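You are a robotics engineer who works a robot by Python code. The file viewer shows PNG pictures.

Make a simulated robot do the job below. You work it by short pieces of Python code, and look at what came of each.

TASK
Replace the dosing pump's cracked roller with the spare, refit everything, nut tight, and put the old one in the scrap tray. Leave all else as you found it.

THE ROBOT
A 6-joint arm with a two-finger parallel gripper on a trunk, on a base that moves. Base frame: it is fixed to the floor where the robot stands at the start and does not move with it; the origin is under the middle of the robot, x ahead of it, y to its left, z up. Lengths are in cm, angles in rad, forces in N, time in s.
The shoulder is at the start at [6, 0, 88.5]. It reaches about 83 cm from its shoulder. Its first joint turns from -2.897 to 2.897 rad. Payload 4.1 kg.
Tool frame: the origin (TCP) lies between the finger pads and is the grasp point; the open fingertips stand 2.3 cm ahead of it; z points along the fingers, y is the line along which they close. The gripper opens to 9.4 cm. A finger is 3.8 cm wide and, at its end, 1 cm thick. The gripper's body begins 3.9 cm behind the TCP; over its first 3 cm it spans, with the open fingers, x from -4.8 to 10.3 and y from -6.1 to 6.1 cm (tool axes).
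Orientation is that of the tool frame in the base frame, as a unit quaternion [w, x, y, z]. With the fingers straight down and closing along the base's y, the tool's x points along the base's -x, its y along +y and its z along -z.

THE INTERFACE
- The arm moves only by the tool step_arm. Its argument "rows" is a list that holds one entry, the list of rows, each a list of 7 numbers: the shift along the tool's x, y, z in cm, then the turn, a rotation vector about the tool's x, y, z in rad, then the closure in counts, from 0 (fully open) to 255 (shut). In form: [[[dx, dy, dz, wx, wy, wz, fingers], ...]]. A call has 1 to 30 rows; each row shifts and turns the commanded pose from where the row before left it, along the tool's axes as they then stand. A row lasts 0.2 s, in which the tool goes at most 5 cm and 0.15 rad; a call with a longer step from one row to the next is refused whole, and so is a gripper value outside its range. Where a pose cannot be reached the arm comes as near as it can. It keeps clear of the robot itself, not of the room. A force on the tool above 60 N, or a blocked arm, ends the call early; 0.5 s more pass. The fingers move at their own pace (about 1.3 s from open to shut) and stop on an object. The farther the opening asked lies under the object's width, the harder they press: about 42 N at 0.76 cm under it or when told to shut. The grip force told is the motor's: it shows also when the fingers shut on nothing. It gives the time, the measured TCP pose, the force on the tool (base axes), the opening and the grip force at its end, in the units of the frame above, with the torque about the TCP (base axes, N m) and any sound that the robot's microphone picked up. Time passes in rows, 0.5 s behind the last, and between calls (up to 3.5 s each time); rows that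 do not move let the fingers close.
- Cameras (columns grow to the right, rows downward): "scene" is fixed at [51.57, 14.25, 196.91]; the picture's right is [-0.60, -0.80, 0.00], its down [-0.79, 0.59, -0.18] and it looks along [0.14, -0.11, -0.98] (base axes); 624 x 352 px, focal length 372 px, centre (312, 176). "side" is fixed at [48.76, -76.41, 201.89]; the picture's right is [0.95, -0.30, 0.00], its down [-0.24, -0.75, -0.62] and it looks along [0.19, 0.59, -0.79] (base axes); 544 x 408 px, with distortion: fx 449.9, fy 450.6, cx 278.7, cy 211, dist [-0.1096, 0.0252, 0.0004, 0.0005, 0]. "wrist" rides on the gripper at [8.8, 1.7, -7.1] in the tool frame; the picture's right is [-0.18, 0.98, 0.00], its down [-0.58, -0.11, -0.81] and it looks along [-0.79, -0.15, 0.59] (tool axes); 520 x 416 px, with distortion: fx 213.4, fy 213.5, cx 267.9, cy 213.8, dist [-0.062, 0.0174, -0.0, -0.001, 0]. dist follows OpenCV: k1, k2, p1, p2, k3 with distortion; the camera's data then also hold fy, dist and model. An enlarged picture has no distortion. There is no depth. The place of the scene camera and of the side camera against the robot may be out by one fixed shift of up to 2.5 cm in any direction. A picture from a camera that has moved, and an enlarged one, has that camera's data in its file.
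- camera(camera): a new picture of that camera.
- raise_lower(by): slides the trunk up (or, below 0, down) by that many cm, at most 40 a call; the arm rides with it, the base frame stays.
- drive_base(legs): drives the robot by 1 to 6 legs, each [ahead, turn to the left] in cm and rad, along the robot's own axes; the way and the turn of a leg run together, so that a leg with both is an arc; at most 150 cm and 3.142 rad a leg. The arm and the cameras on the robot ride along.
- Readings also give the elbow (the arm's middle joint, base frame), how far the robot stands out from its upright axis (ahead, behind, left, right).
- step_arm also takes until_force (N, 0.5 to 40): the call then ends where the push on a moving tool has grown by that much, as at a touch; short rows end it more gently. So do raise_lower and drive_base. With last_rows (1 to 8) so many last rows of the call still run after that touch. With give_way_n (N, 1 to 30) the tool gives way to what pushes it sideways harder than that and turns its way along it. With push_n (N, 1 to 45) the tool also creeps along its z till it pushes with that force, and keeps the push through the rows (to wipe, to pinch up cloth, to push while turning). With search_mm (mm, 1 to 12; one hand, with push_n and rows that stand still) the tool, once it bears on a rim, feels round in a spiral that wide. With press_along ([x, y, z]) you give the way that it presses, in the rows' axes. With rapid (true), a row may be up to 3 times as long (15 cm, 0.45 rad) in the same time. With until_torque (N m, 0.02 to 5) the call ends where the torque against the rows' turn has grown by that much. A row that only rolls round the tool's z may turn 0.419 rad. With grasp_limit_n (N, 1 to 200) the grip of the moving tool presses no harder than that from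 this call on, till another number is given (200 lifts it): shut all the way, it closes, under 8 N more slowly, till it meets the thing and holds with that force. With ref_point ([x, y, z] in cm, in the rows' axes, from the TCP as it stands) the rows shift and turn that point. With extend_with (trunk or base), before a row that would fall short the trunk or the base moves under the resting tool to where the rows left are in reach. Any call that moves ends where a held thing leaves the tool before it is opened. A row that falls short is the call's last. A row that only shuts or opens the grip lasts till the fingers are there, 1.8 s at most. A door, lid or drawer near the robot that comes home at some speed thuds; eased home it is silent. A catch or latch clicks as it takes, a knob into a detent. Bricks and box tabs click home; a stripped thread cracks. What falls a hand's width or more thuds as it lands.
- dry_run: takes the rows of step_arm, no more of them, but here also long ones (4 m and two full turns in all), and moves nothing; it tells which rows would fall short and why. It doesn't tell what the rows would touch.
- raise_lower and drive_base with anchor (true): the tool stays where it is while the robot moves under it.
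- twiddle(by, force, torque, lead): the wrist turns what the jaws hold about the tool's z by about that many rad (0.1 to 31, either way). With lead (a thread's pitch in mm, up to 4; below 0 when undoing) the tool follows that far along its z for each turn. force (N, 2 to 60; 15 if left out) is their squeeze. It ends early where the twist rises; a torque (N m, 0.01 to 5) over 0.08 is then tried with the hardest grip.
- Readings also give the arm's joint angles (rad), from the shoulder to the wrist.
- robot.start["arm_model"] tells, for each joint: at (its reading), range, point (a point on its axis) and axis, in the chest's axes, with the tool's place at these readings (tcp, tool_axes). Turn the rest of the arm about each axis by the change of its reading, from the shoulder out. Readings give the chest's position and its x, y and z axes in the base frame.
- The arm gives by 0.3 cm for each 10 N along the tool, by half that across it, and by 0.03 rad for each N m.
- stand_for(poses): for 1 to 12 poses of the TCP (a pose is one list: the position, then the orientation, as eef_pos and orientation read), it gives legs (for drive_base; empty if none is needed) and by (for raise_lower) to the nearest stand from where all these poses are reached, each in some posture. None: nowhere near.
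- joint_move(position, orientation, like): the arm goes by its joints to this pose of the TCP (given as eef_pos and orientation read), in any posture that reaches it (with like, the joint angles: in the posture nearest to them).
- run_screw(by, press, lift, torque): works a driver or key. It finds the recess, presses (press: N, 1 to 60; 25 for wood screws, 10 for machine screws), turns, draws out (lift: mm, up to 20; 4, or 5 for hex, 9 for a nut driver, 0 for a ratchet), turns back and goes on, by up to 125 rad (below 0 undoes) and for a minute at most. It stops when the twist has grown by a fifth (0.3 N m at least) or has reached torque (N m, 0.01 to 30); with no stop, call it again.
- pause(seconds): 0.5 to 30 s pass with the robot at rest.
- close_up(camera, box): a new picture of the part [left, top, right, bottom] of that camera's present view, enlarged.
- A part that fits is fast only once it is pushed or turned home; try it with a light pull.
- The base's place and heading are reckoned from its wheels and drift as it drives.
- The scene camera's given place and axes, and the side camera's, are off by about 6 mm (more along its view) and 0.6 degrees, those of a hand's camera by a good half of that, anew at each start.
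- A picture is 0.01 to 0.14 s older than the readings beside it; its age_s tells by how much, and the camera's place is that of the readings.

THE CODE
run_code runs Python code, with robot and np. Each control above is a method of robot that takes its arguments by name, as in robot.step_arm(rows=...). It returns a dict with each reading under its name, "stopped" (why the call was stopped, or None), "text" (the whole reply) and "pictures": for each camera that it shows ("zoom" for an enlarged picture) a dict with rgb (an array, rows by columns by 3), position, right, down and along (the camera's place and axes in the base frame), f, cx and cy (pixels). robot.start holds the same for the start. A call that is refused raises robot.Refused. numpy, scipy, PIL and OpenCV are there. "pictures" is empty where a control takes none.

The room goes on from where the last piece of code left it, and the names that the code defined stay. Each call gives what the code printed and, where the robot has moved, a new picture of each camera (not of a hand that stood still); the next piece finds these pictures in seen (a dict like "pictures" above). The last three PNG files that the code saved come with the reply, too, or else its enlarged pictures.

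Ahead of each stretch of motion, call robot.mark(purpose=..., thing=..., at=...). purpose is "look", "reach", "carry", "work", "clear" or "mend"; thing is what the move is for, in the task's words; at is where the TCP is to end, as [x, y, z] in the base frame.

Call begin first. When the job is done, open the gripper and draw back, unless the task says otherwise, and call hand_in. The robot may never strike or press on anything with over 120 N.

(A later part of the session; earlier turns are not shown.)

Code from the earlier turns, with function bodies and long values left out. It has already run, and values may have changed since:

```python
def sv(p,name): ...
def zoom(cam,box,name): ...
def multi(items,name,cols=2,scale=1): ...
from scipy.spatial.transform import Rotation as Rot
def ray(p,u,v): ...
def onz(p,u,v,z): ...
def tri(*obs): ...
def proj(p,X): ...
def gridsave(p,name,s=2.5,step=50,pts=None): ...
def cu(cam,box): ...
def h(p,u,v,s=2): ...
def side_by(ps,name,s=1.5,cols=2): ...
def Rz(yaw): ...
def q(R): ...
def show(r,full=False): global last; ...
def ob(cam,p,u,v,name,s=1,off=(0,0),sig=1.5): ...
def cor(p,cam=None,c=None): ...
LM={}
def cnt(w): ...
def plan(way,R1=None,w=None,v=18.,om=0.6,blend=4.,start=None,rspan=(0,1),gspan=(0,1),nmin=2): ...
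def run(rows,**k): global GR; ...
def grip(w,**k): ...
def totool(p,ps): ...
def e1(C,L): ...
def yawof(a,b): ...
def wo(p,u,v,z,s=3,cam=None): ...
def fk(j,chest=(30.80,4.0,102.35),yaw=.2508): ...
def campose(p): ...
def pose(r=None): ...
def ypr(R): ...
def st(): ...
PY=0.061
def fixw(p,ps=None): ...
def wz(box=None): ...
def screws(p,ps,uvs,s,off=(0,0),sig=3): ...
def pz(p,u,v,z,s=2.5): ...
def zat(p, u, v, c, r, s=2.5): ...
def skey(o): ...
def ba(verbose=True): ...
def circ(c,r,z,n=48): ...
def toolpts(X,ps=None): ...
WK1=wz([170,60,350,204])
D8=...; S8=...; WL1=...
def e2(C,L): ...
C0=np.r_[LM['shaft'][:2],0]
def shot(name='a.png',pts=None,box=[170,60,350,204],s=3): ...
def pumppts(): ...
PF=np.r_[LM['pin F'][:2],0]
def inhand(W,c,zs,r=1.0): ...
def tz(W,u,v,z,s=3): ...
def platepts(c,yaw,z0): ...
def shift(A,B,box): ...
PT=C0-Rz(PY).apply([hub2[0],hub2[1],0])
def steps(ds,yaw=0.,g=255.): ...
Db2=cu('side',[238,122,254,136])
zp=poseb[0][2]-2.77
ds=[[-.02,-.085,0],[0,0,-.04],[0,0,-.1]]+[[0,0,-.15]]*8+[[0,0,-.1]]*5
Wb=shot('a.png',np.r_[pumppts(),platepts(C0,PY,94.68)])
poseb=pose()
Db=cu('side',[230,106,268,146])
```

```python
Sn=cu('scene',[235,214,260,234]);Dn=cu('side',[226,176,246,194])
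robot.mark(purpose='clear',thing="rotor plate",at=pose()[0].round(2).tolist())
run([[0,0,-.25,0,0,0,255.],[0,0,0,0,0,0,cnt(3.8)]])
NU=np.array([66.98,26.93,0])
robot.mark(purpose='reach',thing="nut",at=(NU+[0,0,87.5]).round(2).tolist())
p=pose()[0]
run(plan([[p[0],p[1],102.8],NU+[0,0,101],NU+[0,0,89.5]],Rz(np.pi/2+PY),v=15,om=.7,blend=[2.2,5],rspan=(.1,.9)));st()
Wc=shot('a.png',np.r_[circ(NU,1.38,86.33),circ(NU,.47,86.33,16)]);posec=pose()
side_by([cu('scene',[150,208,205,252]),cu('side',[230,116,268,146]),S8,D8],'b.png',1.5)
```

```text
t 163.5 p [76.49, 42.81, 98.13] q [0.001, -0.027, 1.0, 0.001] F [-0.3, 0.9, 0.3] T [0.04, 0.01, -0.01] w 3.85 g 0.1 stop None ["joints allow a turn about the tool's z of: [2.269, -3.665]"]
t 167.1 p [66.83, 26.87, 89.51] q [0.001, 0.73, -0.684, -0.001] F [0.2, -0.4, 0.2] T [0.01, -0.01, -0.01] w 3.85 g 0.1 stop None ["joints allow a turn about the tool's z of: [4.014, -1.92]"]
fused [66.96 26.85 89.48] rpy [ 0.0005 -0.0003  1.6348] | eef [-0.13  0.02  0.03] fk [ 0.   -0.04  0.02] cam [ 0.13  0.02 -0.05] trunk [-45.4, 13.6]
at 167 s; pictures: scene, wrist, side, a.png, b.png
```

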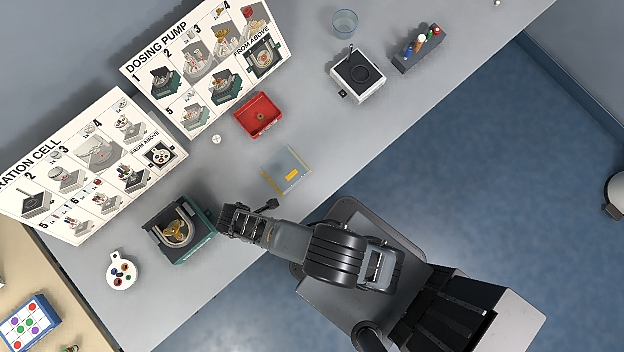

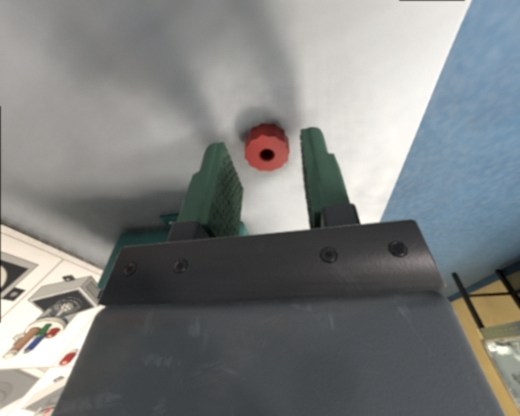

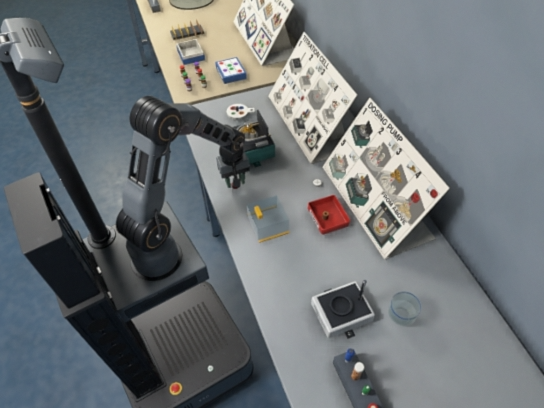

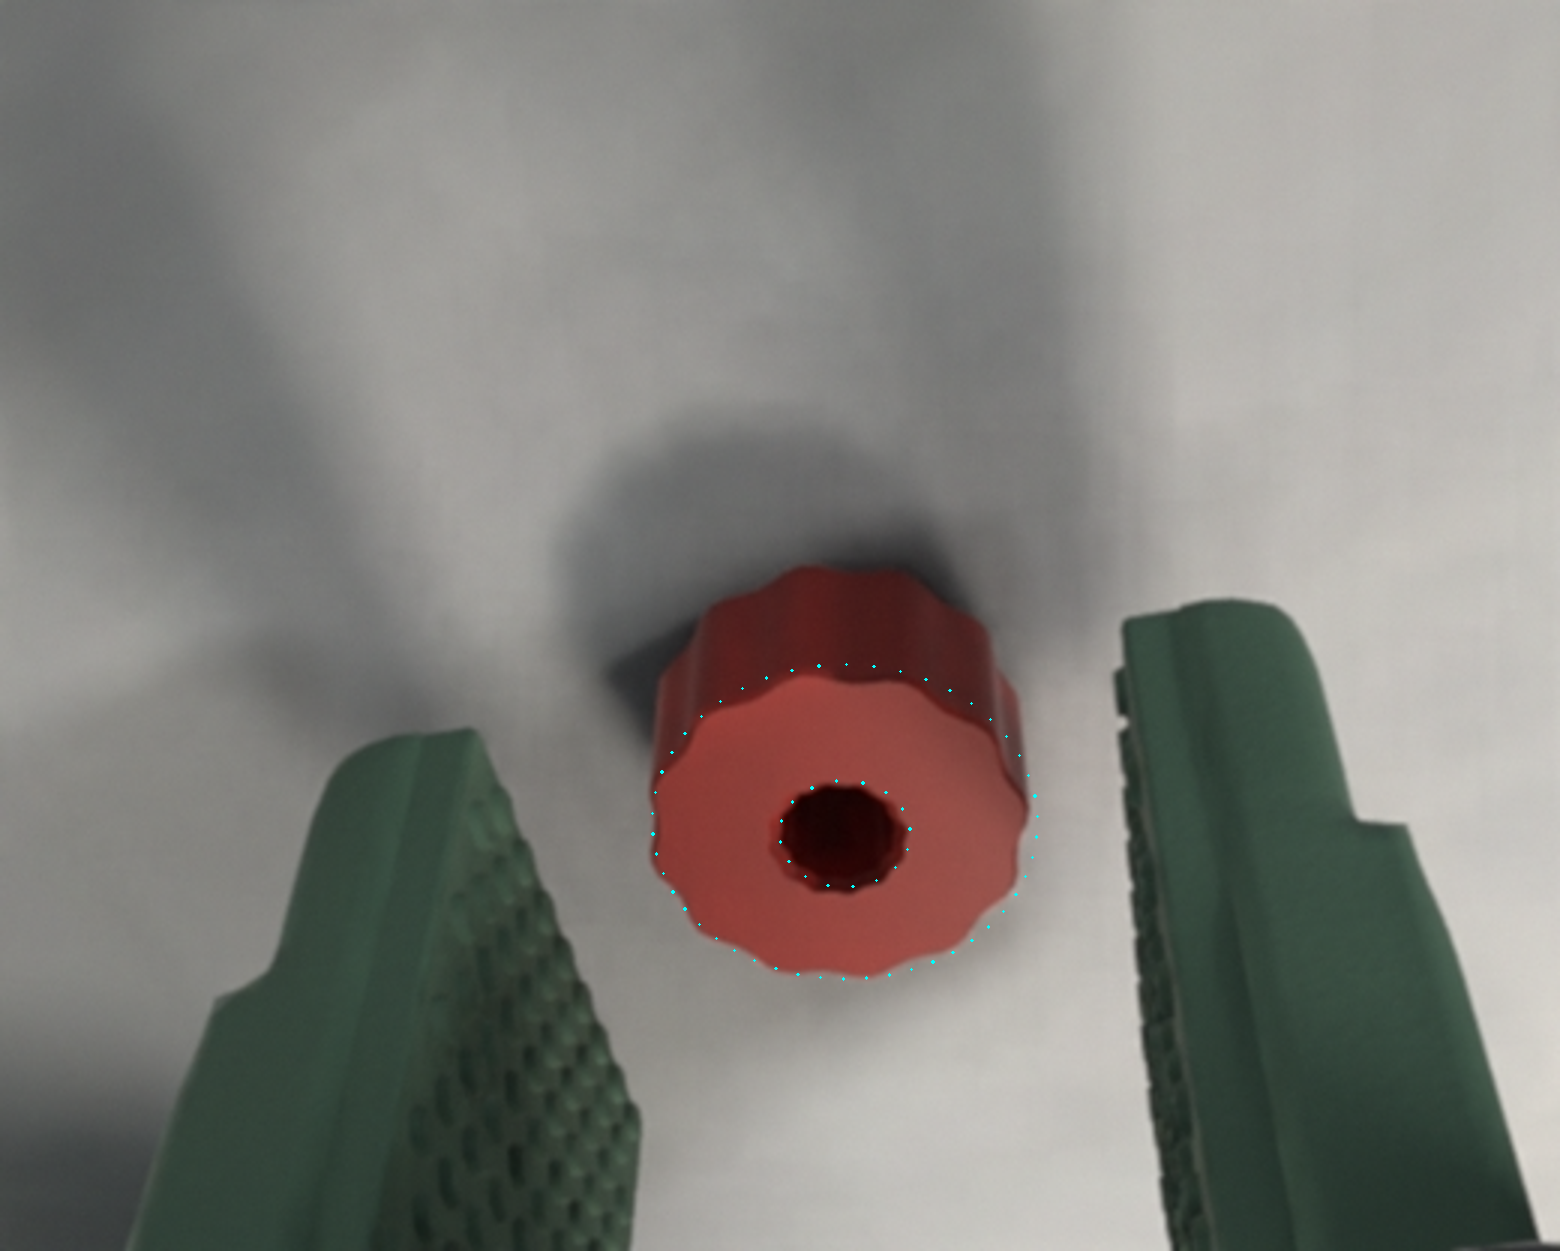

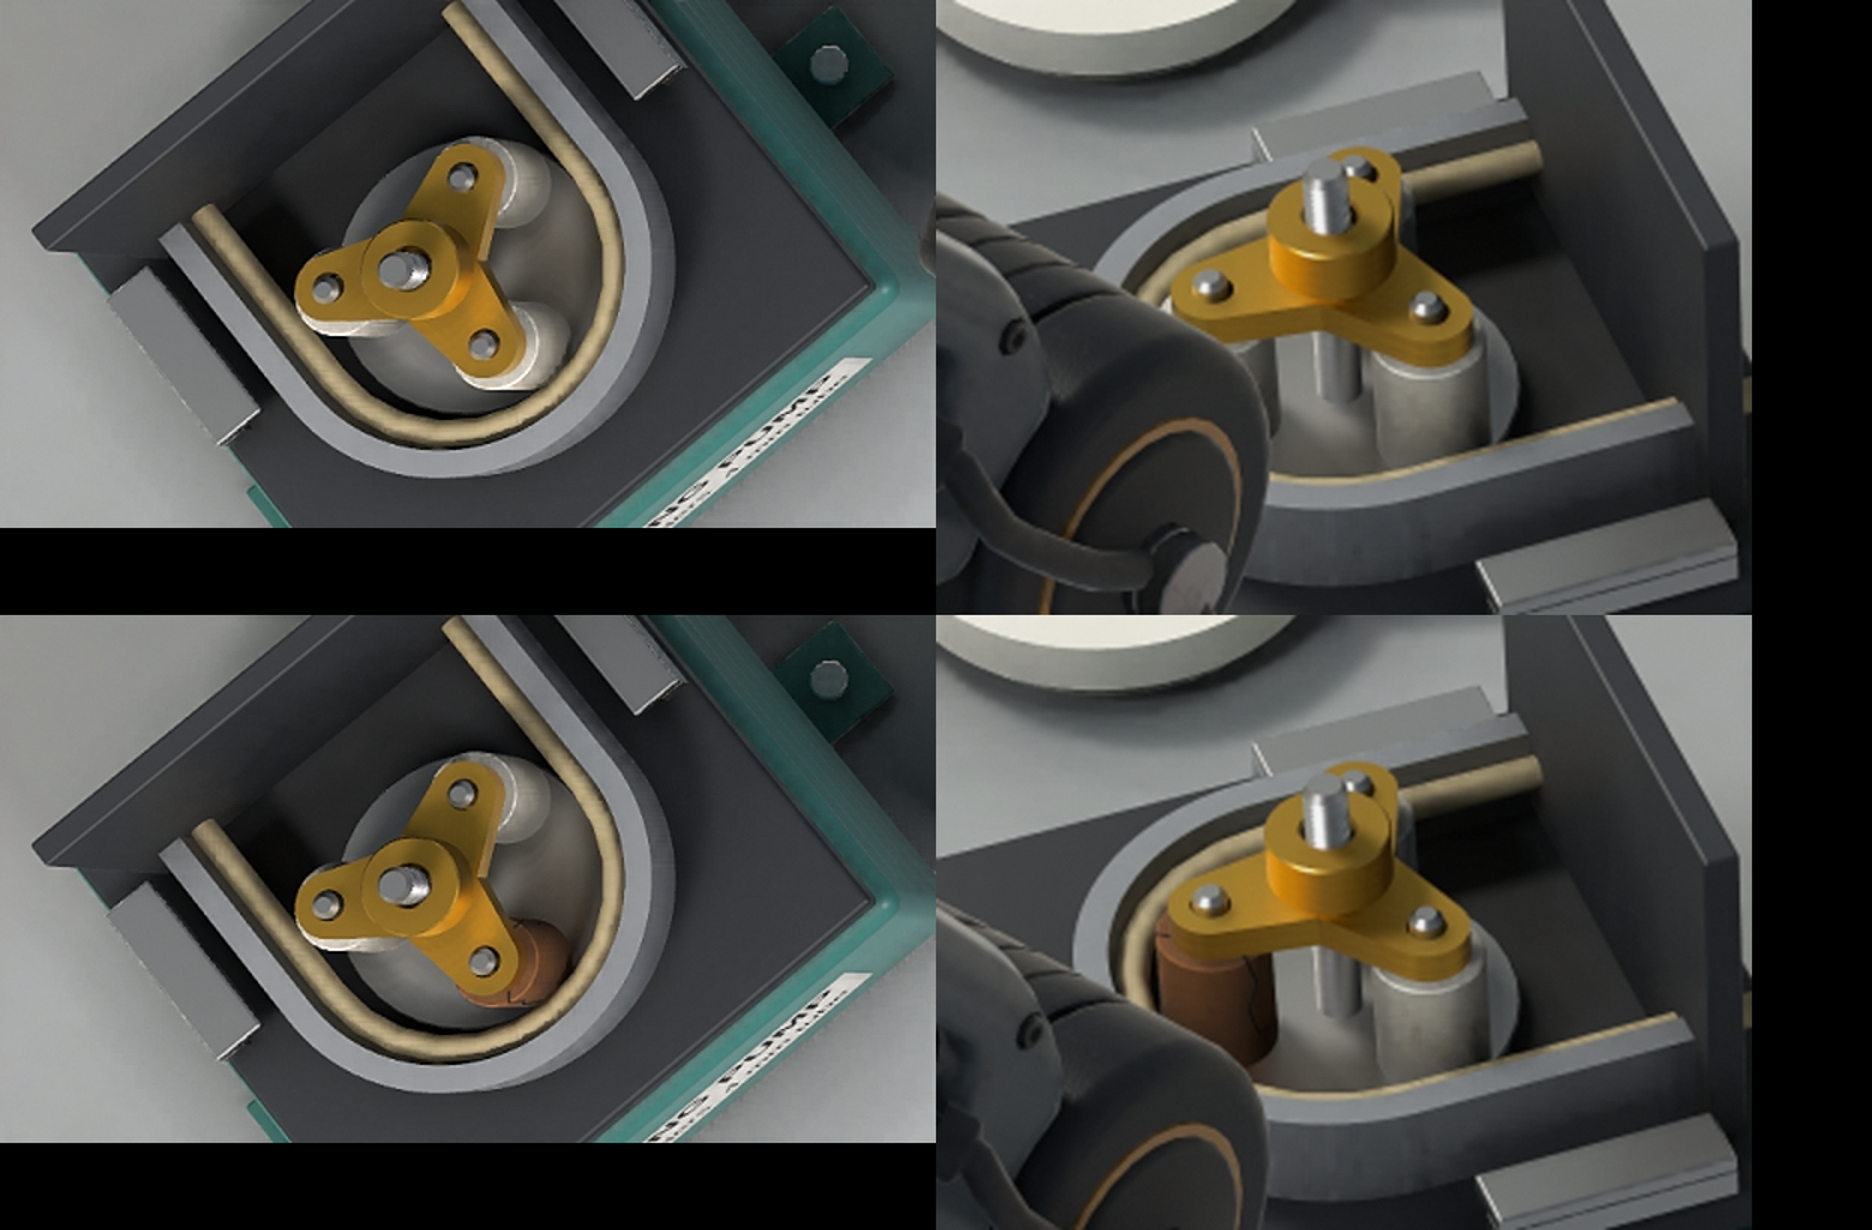

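```python
run(plan([[67.0,26.93,87.52]],v=6));st()
grip(0,grasp_limit_n=25);st()
Wd=wz([170,60,350,204]);posed=pose();zn=posed[0][2]-86.33
gridsave(Wd,'a.png',3,pts=proj(cor(Wd),toolpts(np.r_[circ([0,0],1.37,zn),circ([0,0],.47,zn,16)])));print(zn)
print(shift(WK1,Wd,(250,315,315,368)),shift(WL1,Wd,(215,280,345,390)))
```

```text
t 167.9 p [67.01, 26.98, 87.54] q [0.0, 0.729, -0.685, -0.001] F [0.3, -0.2, -1.0] T [0.01, 0.01, 0.01] w 3.85 g 0.1 stop None ["joints allow a turn about the tool's z of: [4.014, -1.92]"]
fused [67.03 26.94 87.54] rpy [0.0013 0.0015 1.6345] | eef [-0.02  0.04  0.  ] fk [0.02 0.02 0.09] cam [ 0.   -0.06 -0.09] trunk [-45.4, 13.6]
t 169.1 p [66.98, 26.98, 87.57] q [0.0, 0.729, -0.685, -0.001] F [-0.1, -0.5, 1.1] T [-0.02, 0.0, 0.03] w 2.61 g 23.2 stop None ['mean force: [-0.13, -0.02, 0.17]', "joints allow a turn about the tool's z of: [4.014, -1.92]"]
fused [66.98 26.92 87.54] rpy [0.0005 0.0014 1.6347] | eef [-0.    0.06  0.03] fk [-0.01 -0.01  0.04] cam [ 0.01 -0.04 -0.07] trunk [-45.4, 13.6]
1.21038628720828
(array([-0.11, -3.52]), 0.95) (array([-0.1, -3.7]), 0.97)
at 169 s; pictures: scene, wrist, side, a.png
```

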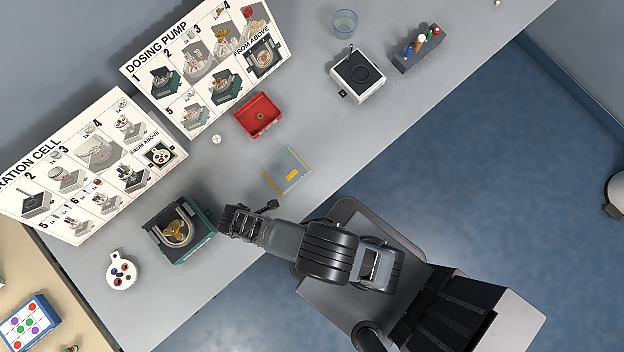

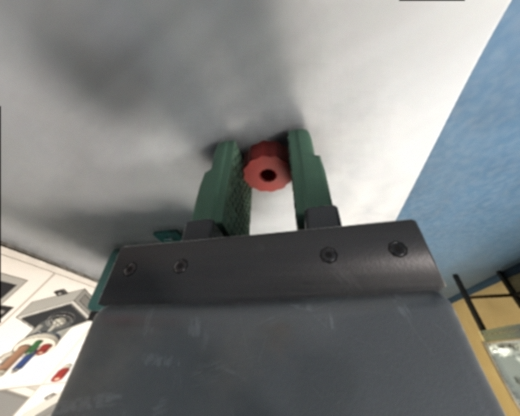

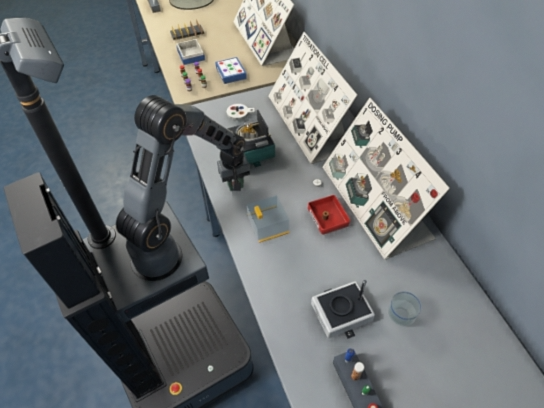

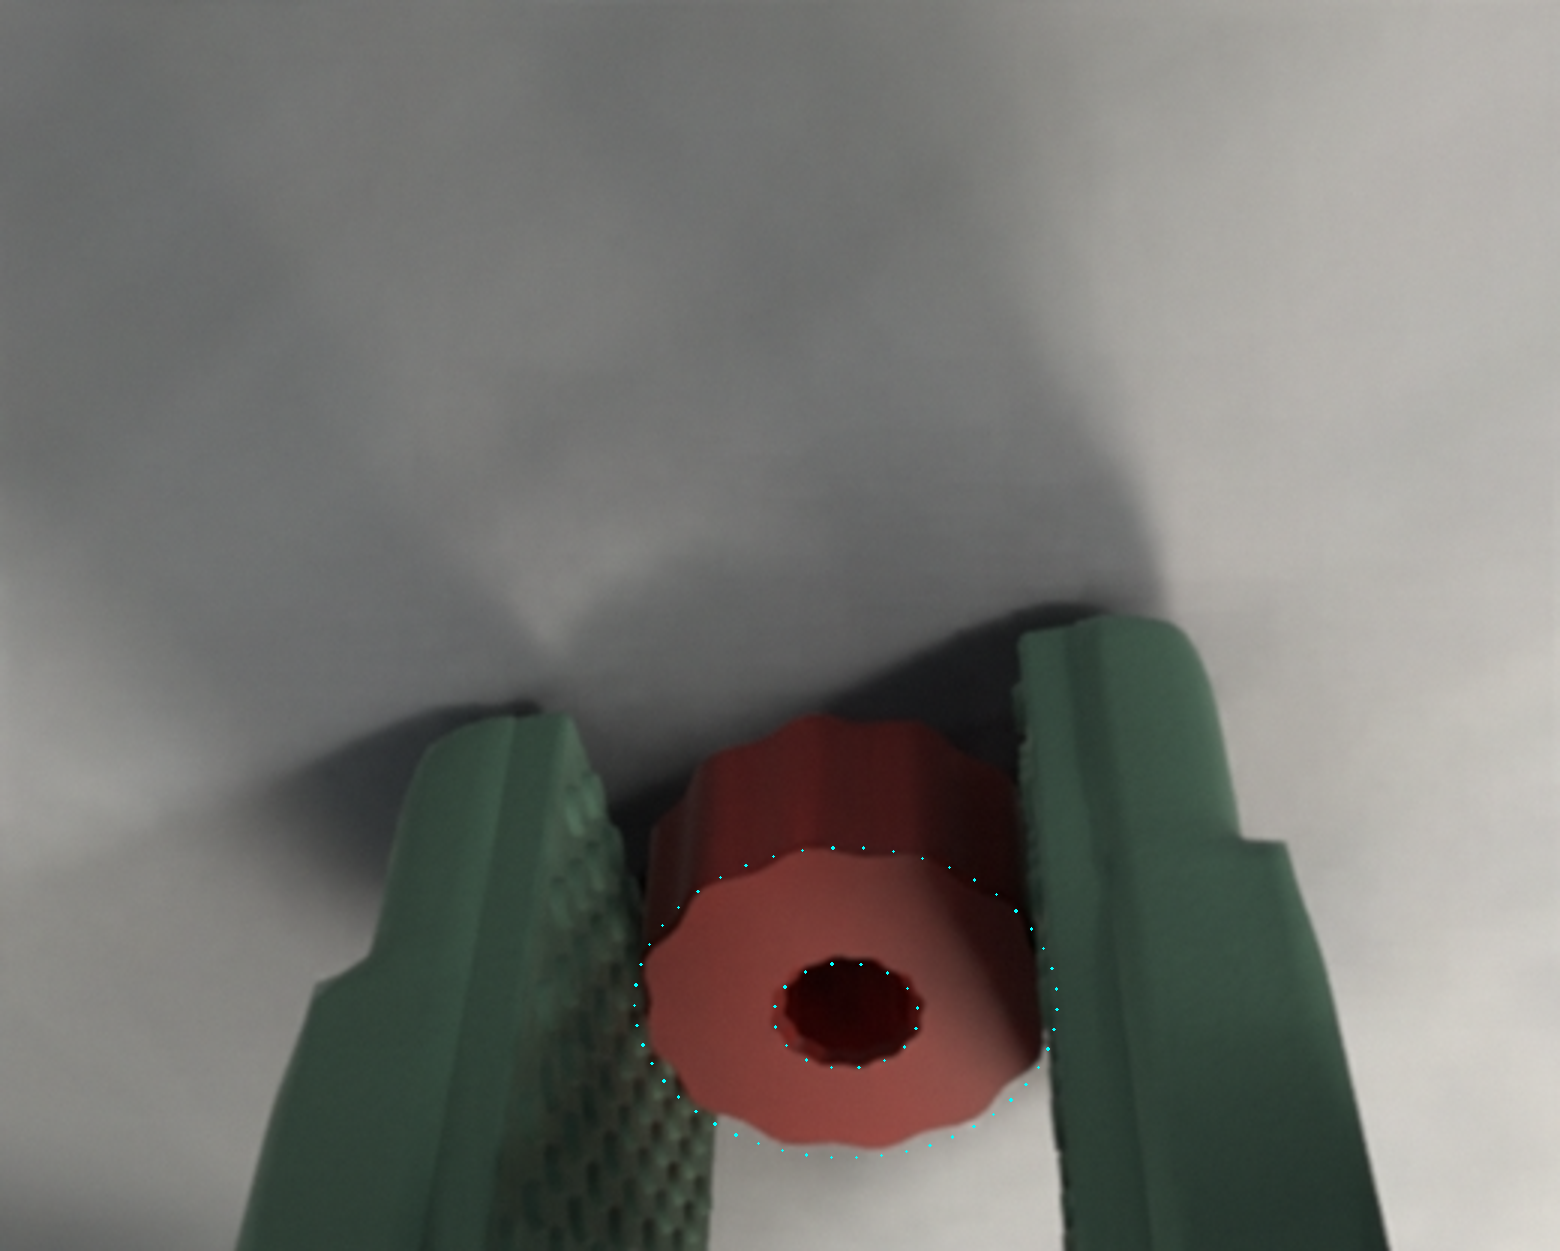

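```python
YN=np.pi+PY
NT=C0-Rz(YN).apply([0.03,0.01,0])
robot.mark(purpose='carry',thing="nut",at=(NT+[0,0,99.4]).round(2).tolist())
p=pose()[0]
run(plan([[p[0],p[1],101.5],NT+[0,0,103],NT+[0,0,100.35]],Rz(YN),v=14,om=.7,blend=[5,1.3],rspan=(.15,.85))+[[0,0,0,0,0,0,255.]]);st()
def nutpts(z): return np.r_[circ(C0,1.37,z),circ(C0,.47,z,16)]
We=shot('a.png',np.r_[pumppts(),nutpts(pose()[0][2]-zn)]);posee=pose()
De=cu('side',[230,106,268,146]);gridsave(De,'b.png',1.7)
```

```text
t 173.1 p [76.76, 42.93, 100.33] q [-0.001, 1.0, 0.03, -0.003] F [-0.2, 0.1, -1.2] T [0.02, 0.0, 0.03] w 2.61 g 23.5 stop None ["joints allow a turn about the tool's z of: [5.411, -0.524]"]
fused [ 76.77  42.88 100.3 ] rpy [-0.0031 -0.006  -3.0826] | eef [-0.01  0.05  0.03] fk [-0.04 -0.11  0.04] cam [ 0.06  0.05 -0.07] trunk [-45.4, 13.6]
at 173 s; pictures: scene, wrist, side, a.png, b.png
```

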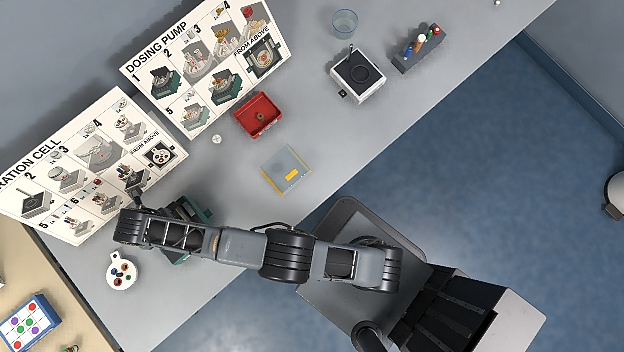

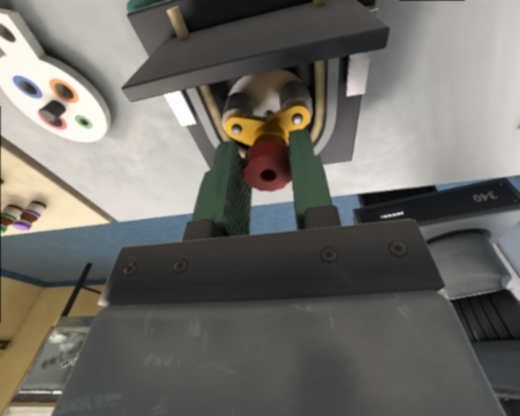

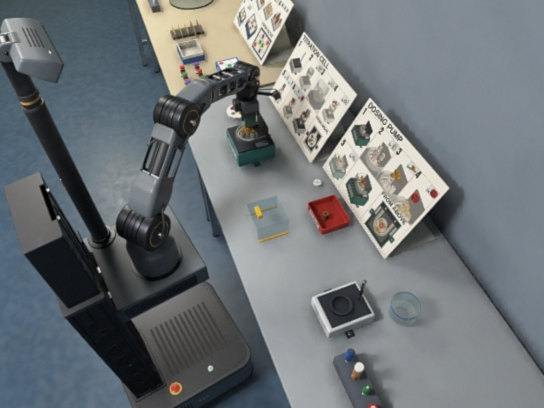

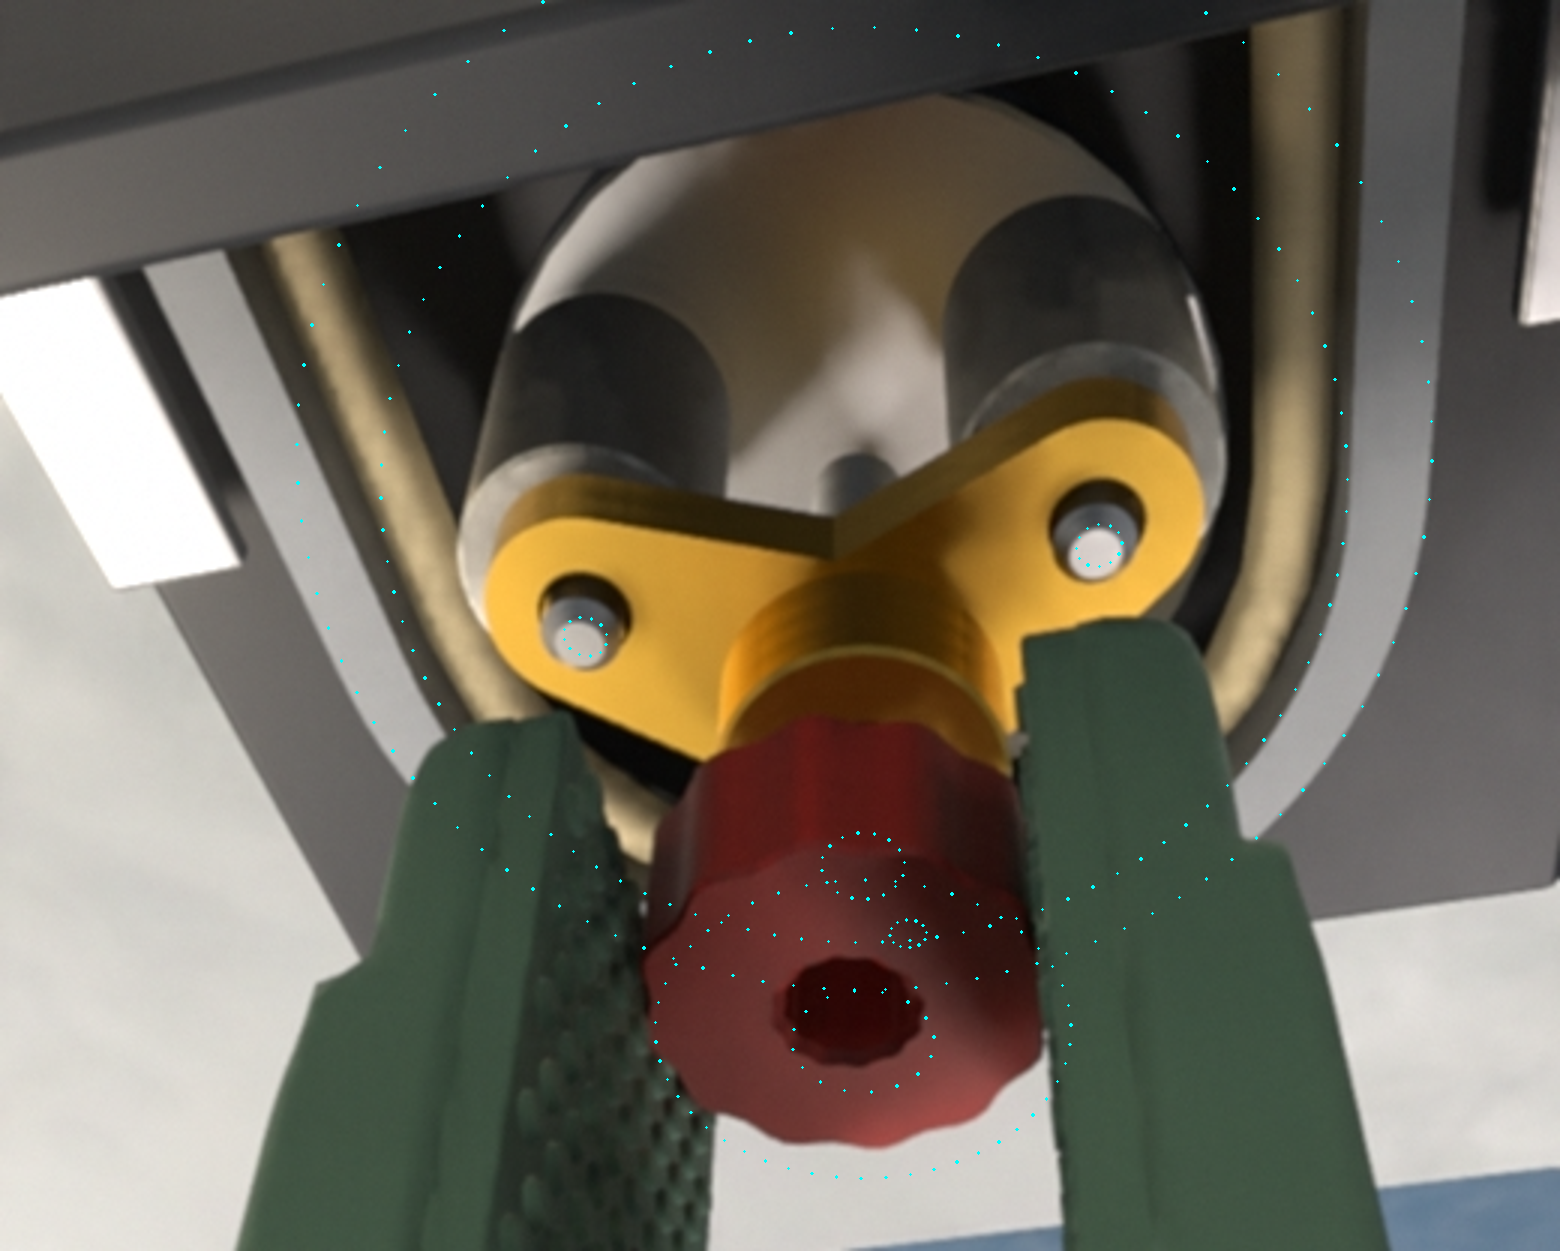

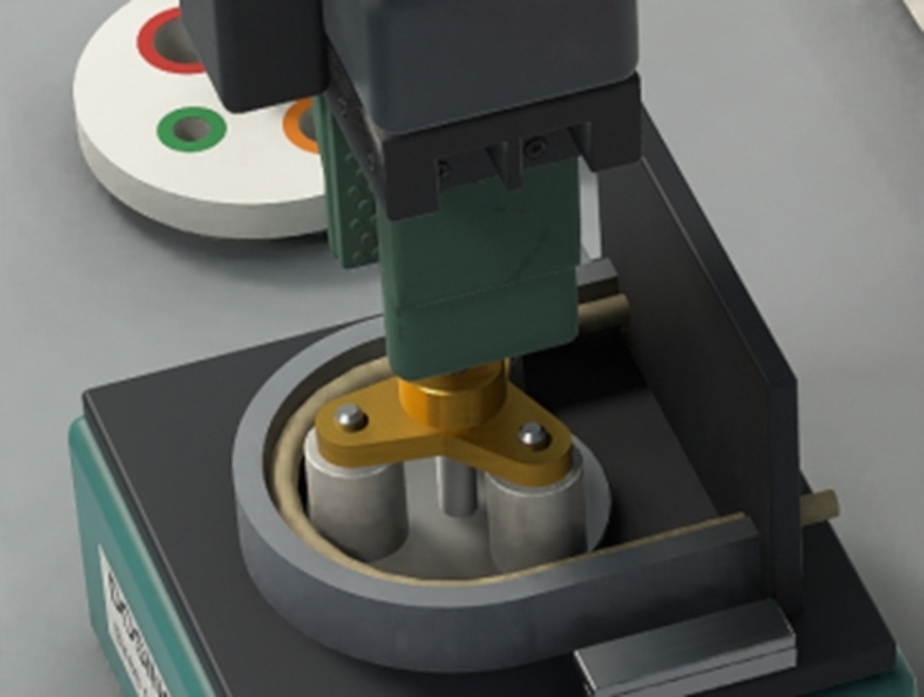

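```python
p,R=pose()
R1=Rot.from_euler('xyz',[.0015,.003,0])*R
run(plan([p+[-.22,-.06,-.28]],R1,v=1.0));st()
We=shot('a.png',np.r_[pumppts(),nutpts(pose()[0][2]-zn)]);posee=pose()
```

```text
t 173.7 p [76.41, 42.8, 100.14] q [-0.001, 1.0, 0.03, -0.003] F [0.8, 1.0, 0.0] T [-0.01, -0.03, -0.04] w 2.61 g 22.7 stop None ["joints allow a turn about the tool's z of: [5.411, -0.524]"]
fused [ 76.55  42.78 100.05] rpy [-0.0013 -0.0059 -3.0819] | eef [-0.14  0.02  0.09] fk [-0.05 -0.12  0.04] cam [ 0.19  0.09 -0.13] trunk [-45.4, 13.6]
at 174 s; pictures: scene, wrist, side, a.png
```

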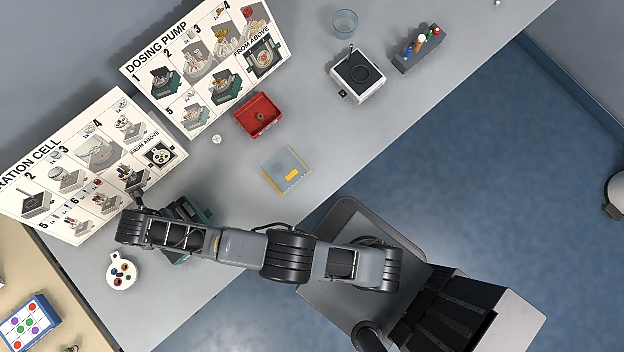

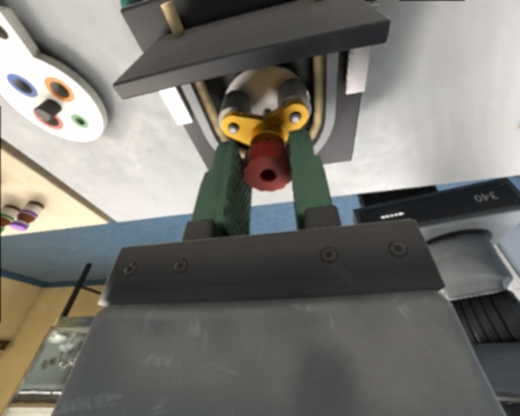

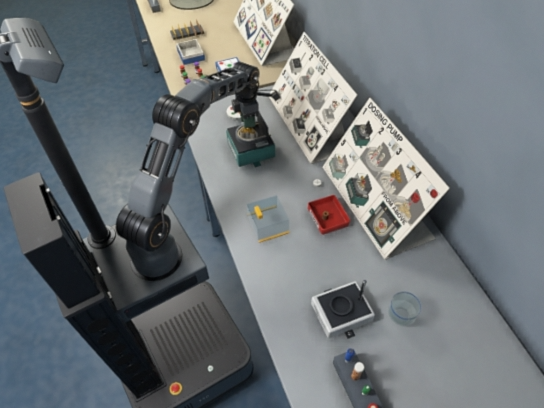

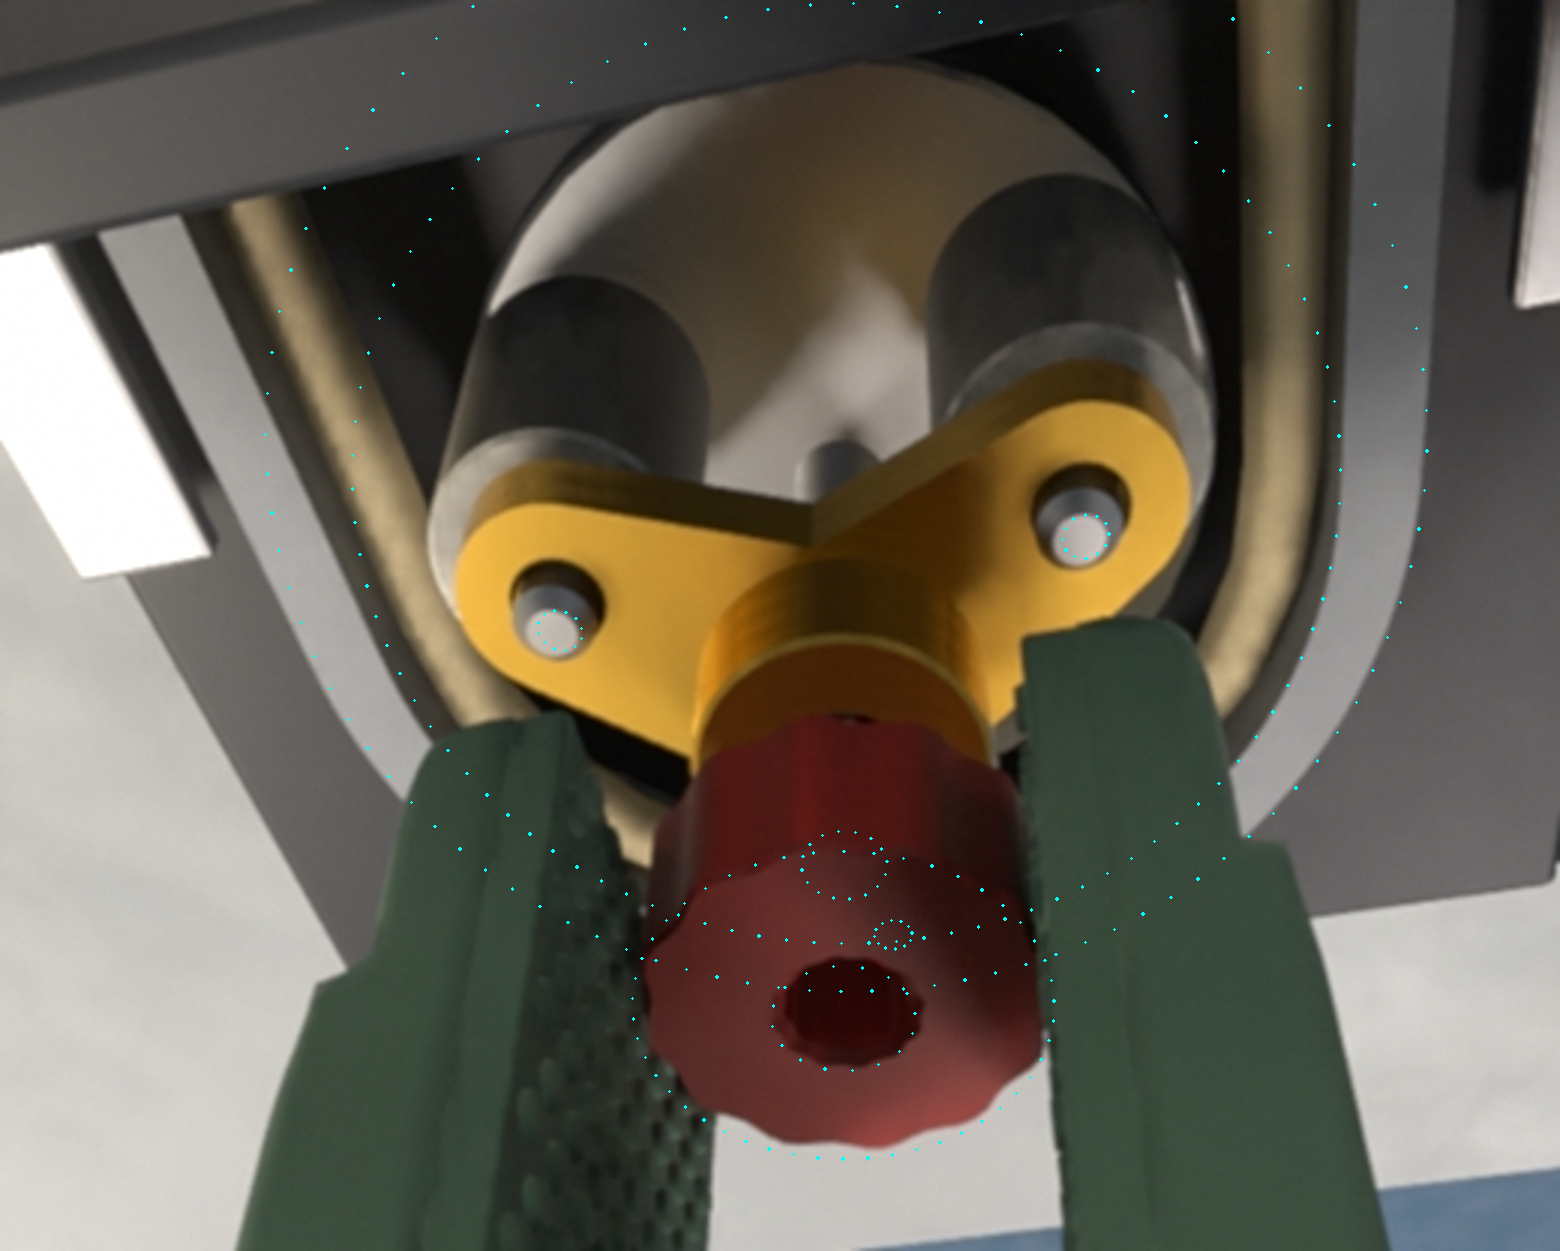

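```python
ds=[[-.06,.03,-.06]]+[[0,0,-.12]]*9
run(steps(ds),until_force=5);st()
Wf=shot('a.png',np.r_[pumppts(),nutpts(pose()[0][2]-zn)]);posef=pose()
Df=cu('side',[230,106,268,146]);gridsave(Df,'b.png',1.7)
```

```text
t 175.4 p [76.35, 42.77, 99.85] q [-0.001, 1.0, 0.03, -0.003] F [1.3, -0.4, 0.7] T [0.01, -0.02, 0.0] w 2.61 g 23.8 stop stopped in row 6: the force on the tool changed by as much as was asked; the commanded pose now lies on the row's line, as far along as the tool got ["joints allow a turn about the tool's z of: [5.411, -0.524]", "stopped in row 6: the force on the tool changed by as much as was asked; the commanded pose now lies on the row's line, as far along as the tool got"]
fused [76.47 42.78 99.79] rpy [-0.     -0.0055 -3.0813] | eef [-0.12 -0.01  0.06] fk [-0.04 -0.04  0.09] cam [ 0.16  0.05 -0.15] trunk [-45.4, 13.6]
at 175 s; pictures: scene, wrist, side, a.png, b.png
```

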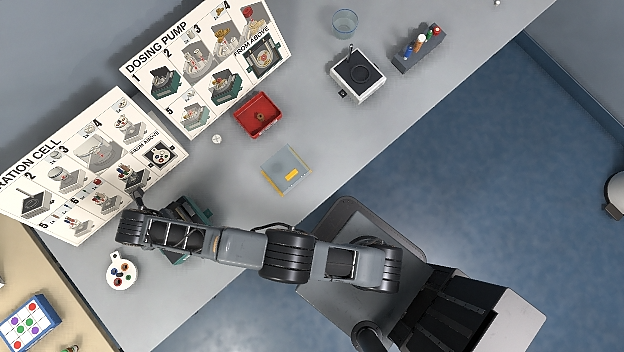

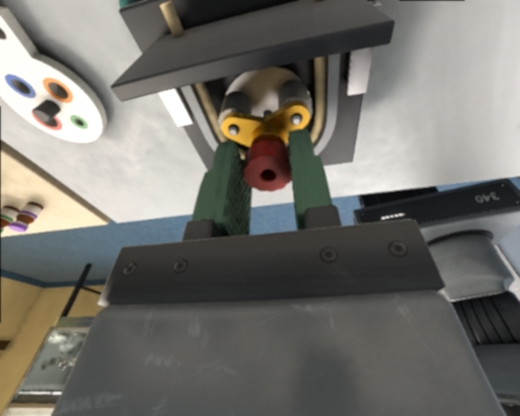

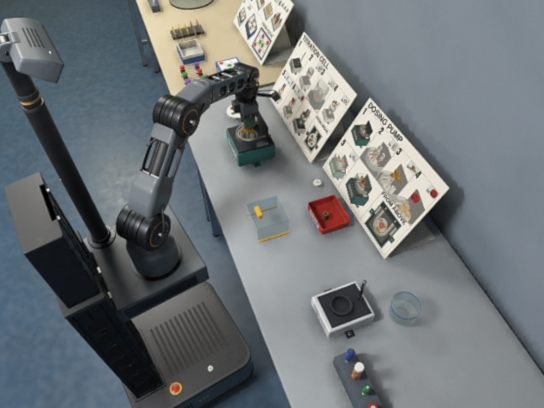

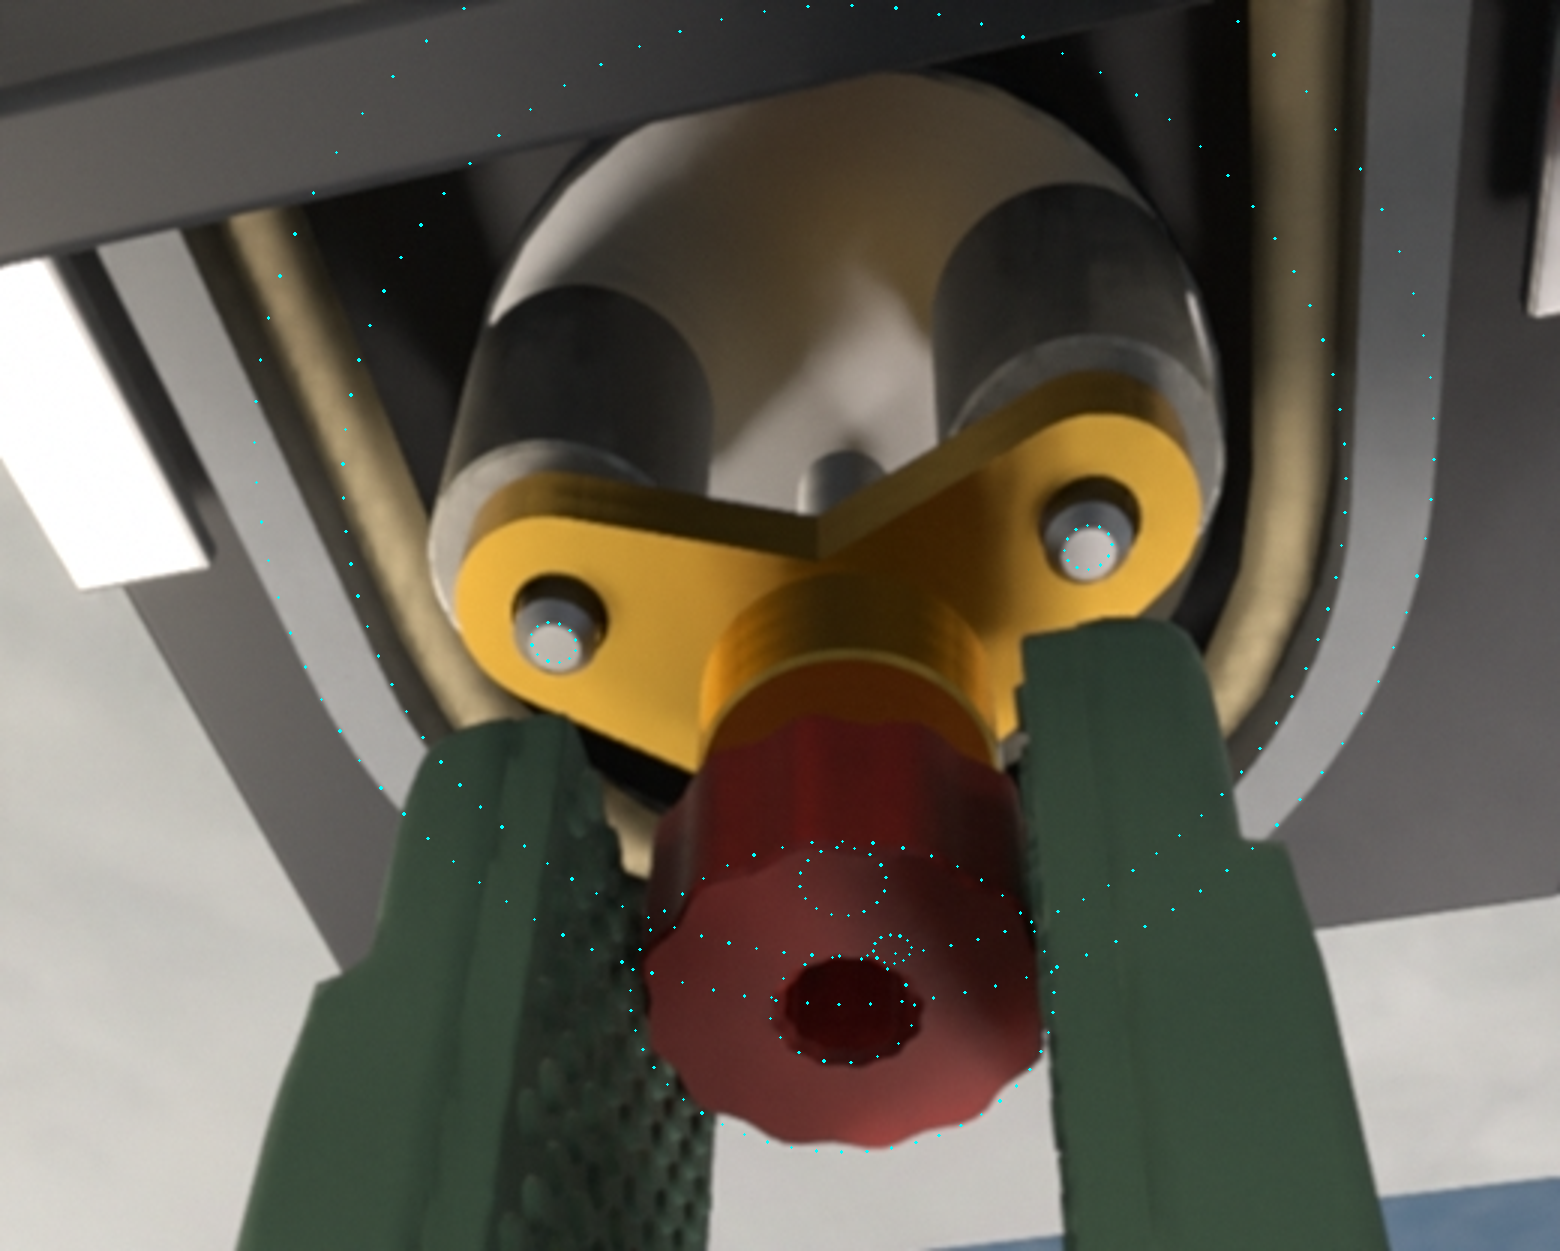

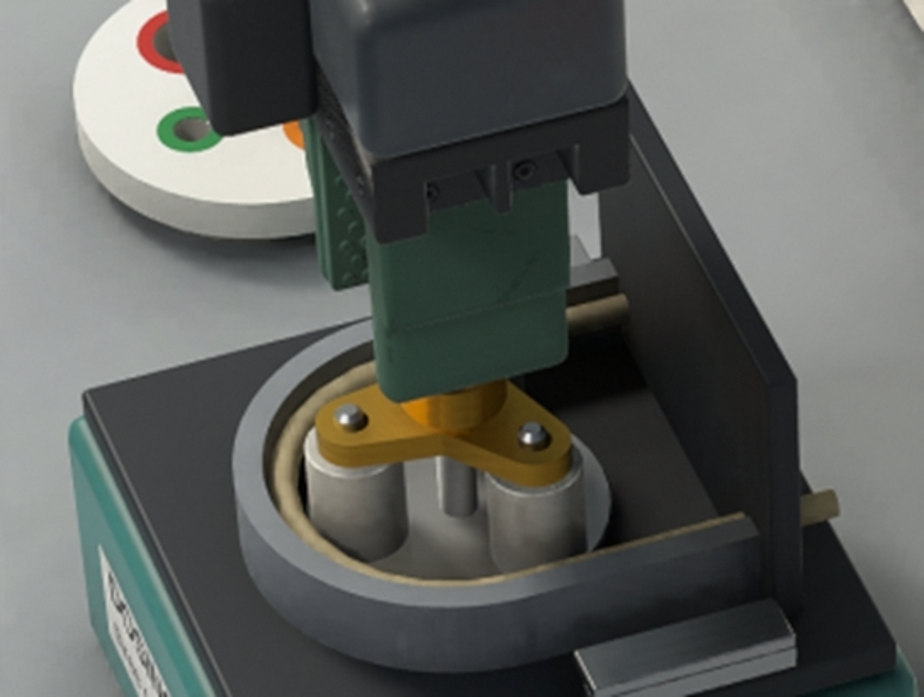

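```python
robot.mark(purpose='work',thing="nut",at=[76.52,42.8,98.85])
rows=[[0,-.02,0,0,0,0,255.],[0,0,0,0,0,.1,255.],[0,0,0,0,0,.2,255.]]+[[0,0,0,0,0,.32,255.]]*14+[[0,0,0,0,0,.15,255.]]
run(rows,push_n=5,until_torque=0.25);st();print(last['joint angles'])
Wf=shot('a.png',np.r_[pumppts(),nutpts(pose()[0][2]-zn)]);posef=pose()
Df=cu('side',[230,106,268,146]);gridsave(Df,'b.png',1.7)
```

```text
t 179.4 p [76.45, 42.81, 99.36] q [-0.002, 0.76, 0.65, 0.002] F [5.1, 0.8, 5.9] T [-0.1, -0.11, 0.04] w 2.61 g 23.6 stop None ["joints allow a turn about the tool's z of: [0.524, -5.411]"]
fused [76.52 42.87 99.36] rpy [-0.0011  0.0081 -1.7234] | eef [-0.07 -0.06 -0.  ] fk [-0.04 -0.1   0.06] cam [ 0.11  0.16 -0.05] trunk [-45.4, 13.6]
[-0.501, 0.646, 0.0, 1.272, 0.005, 1.218, 2.473]
at 179 s; pictures: scene, wrist, side, a.png, b.png
```

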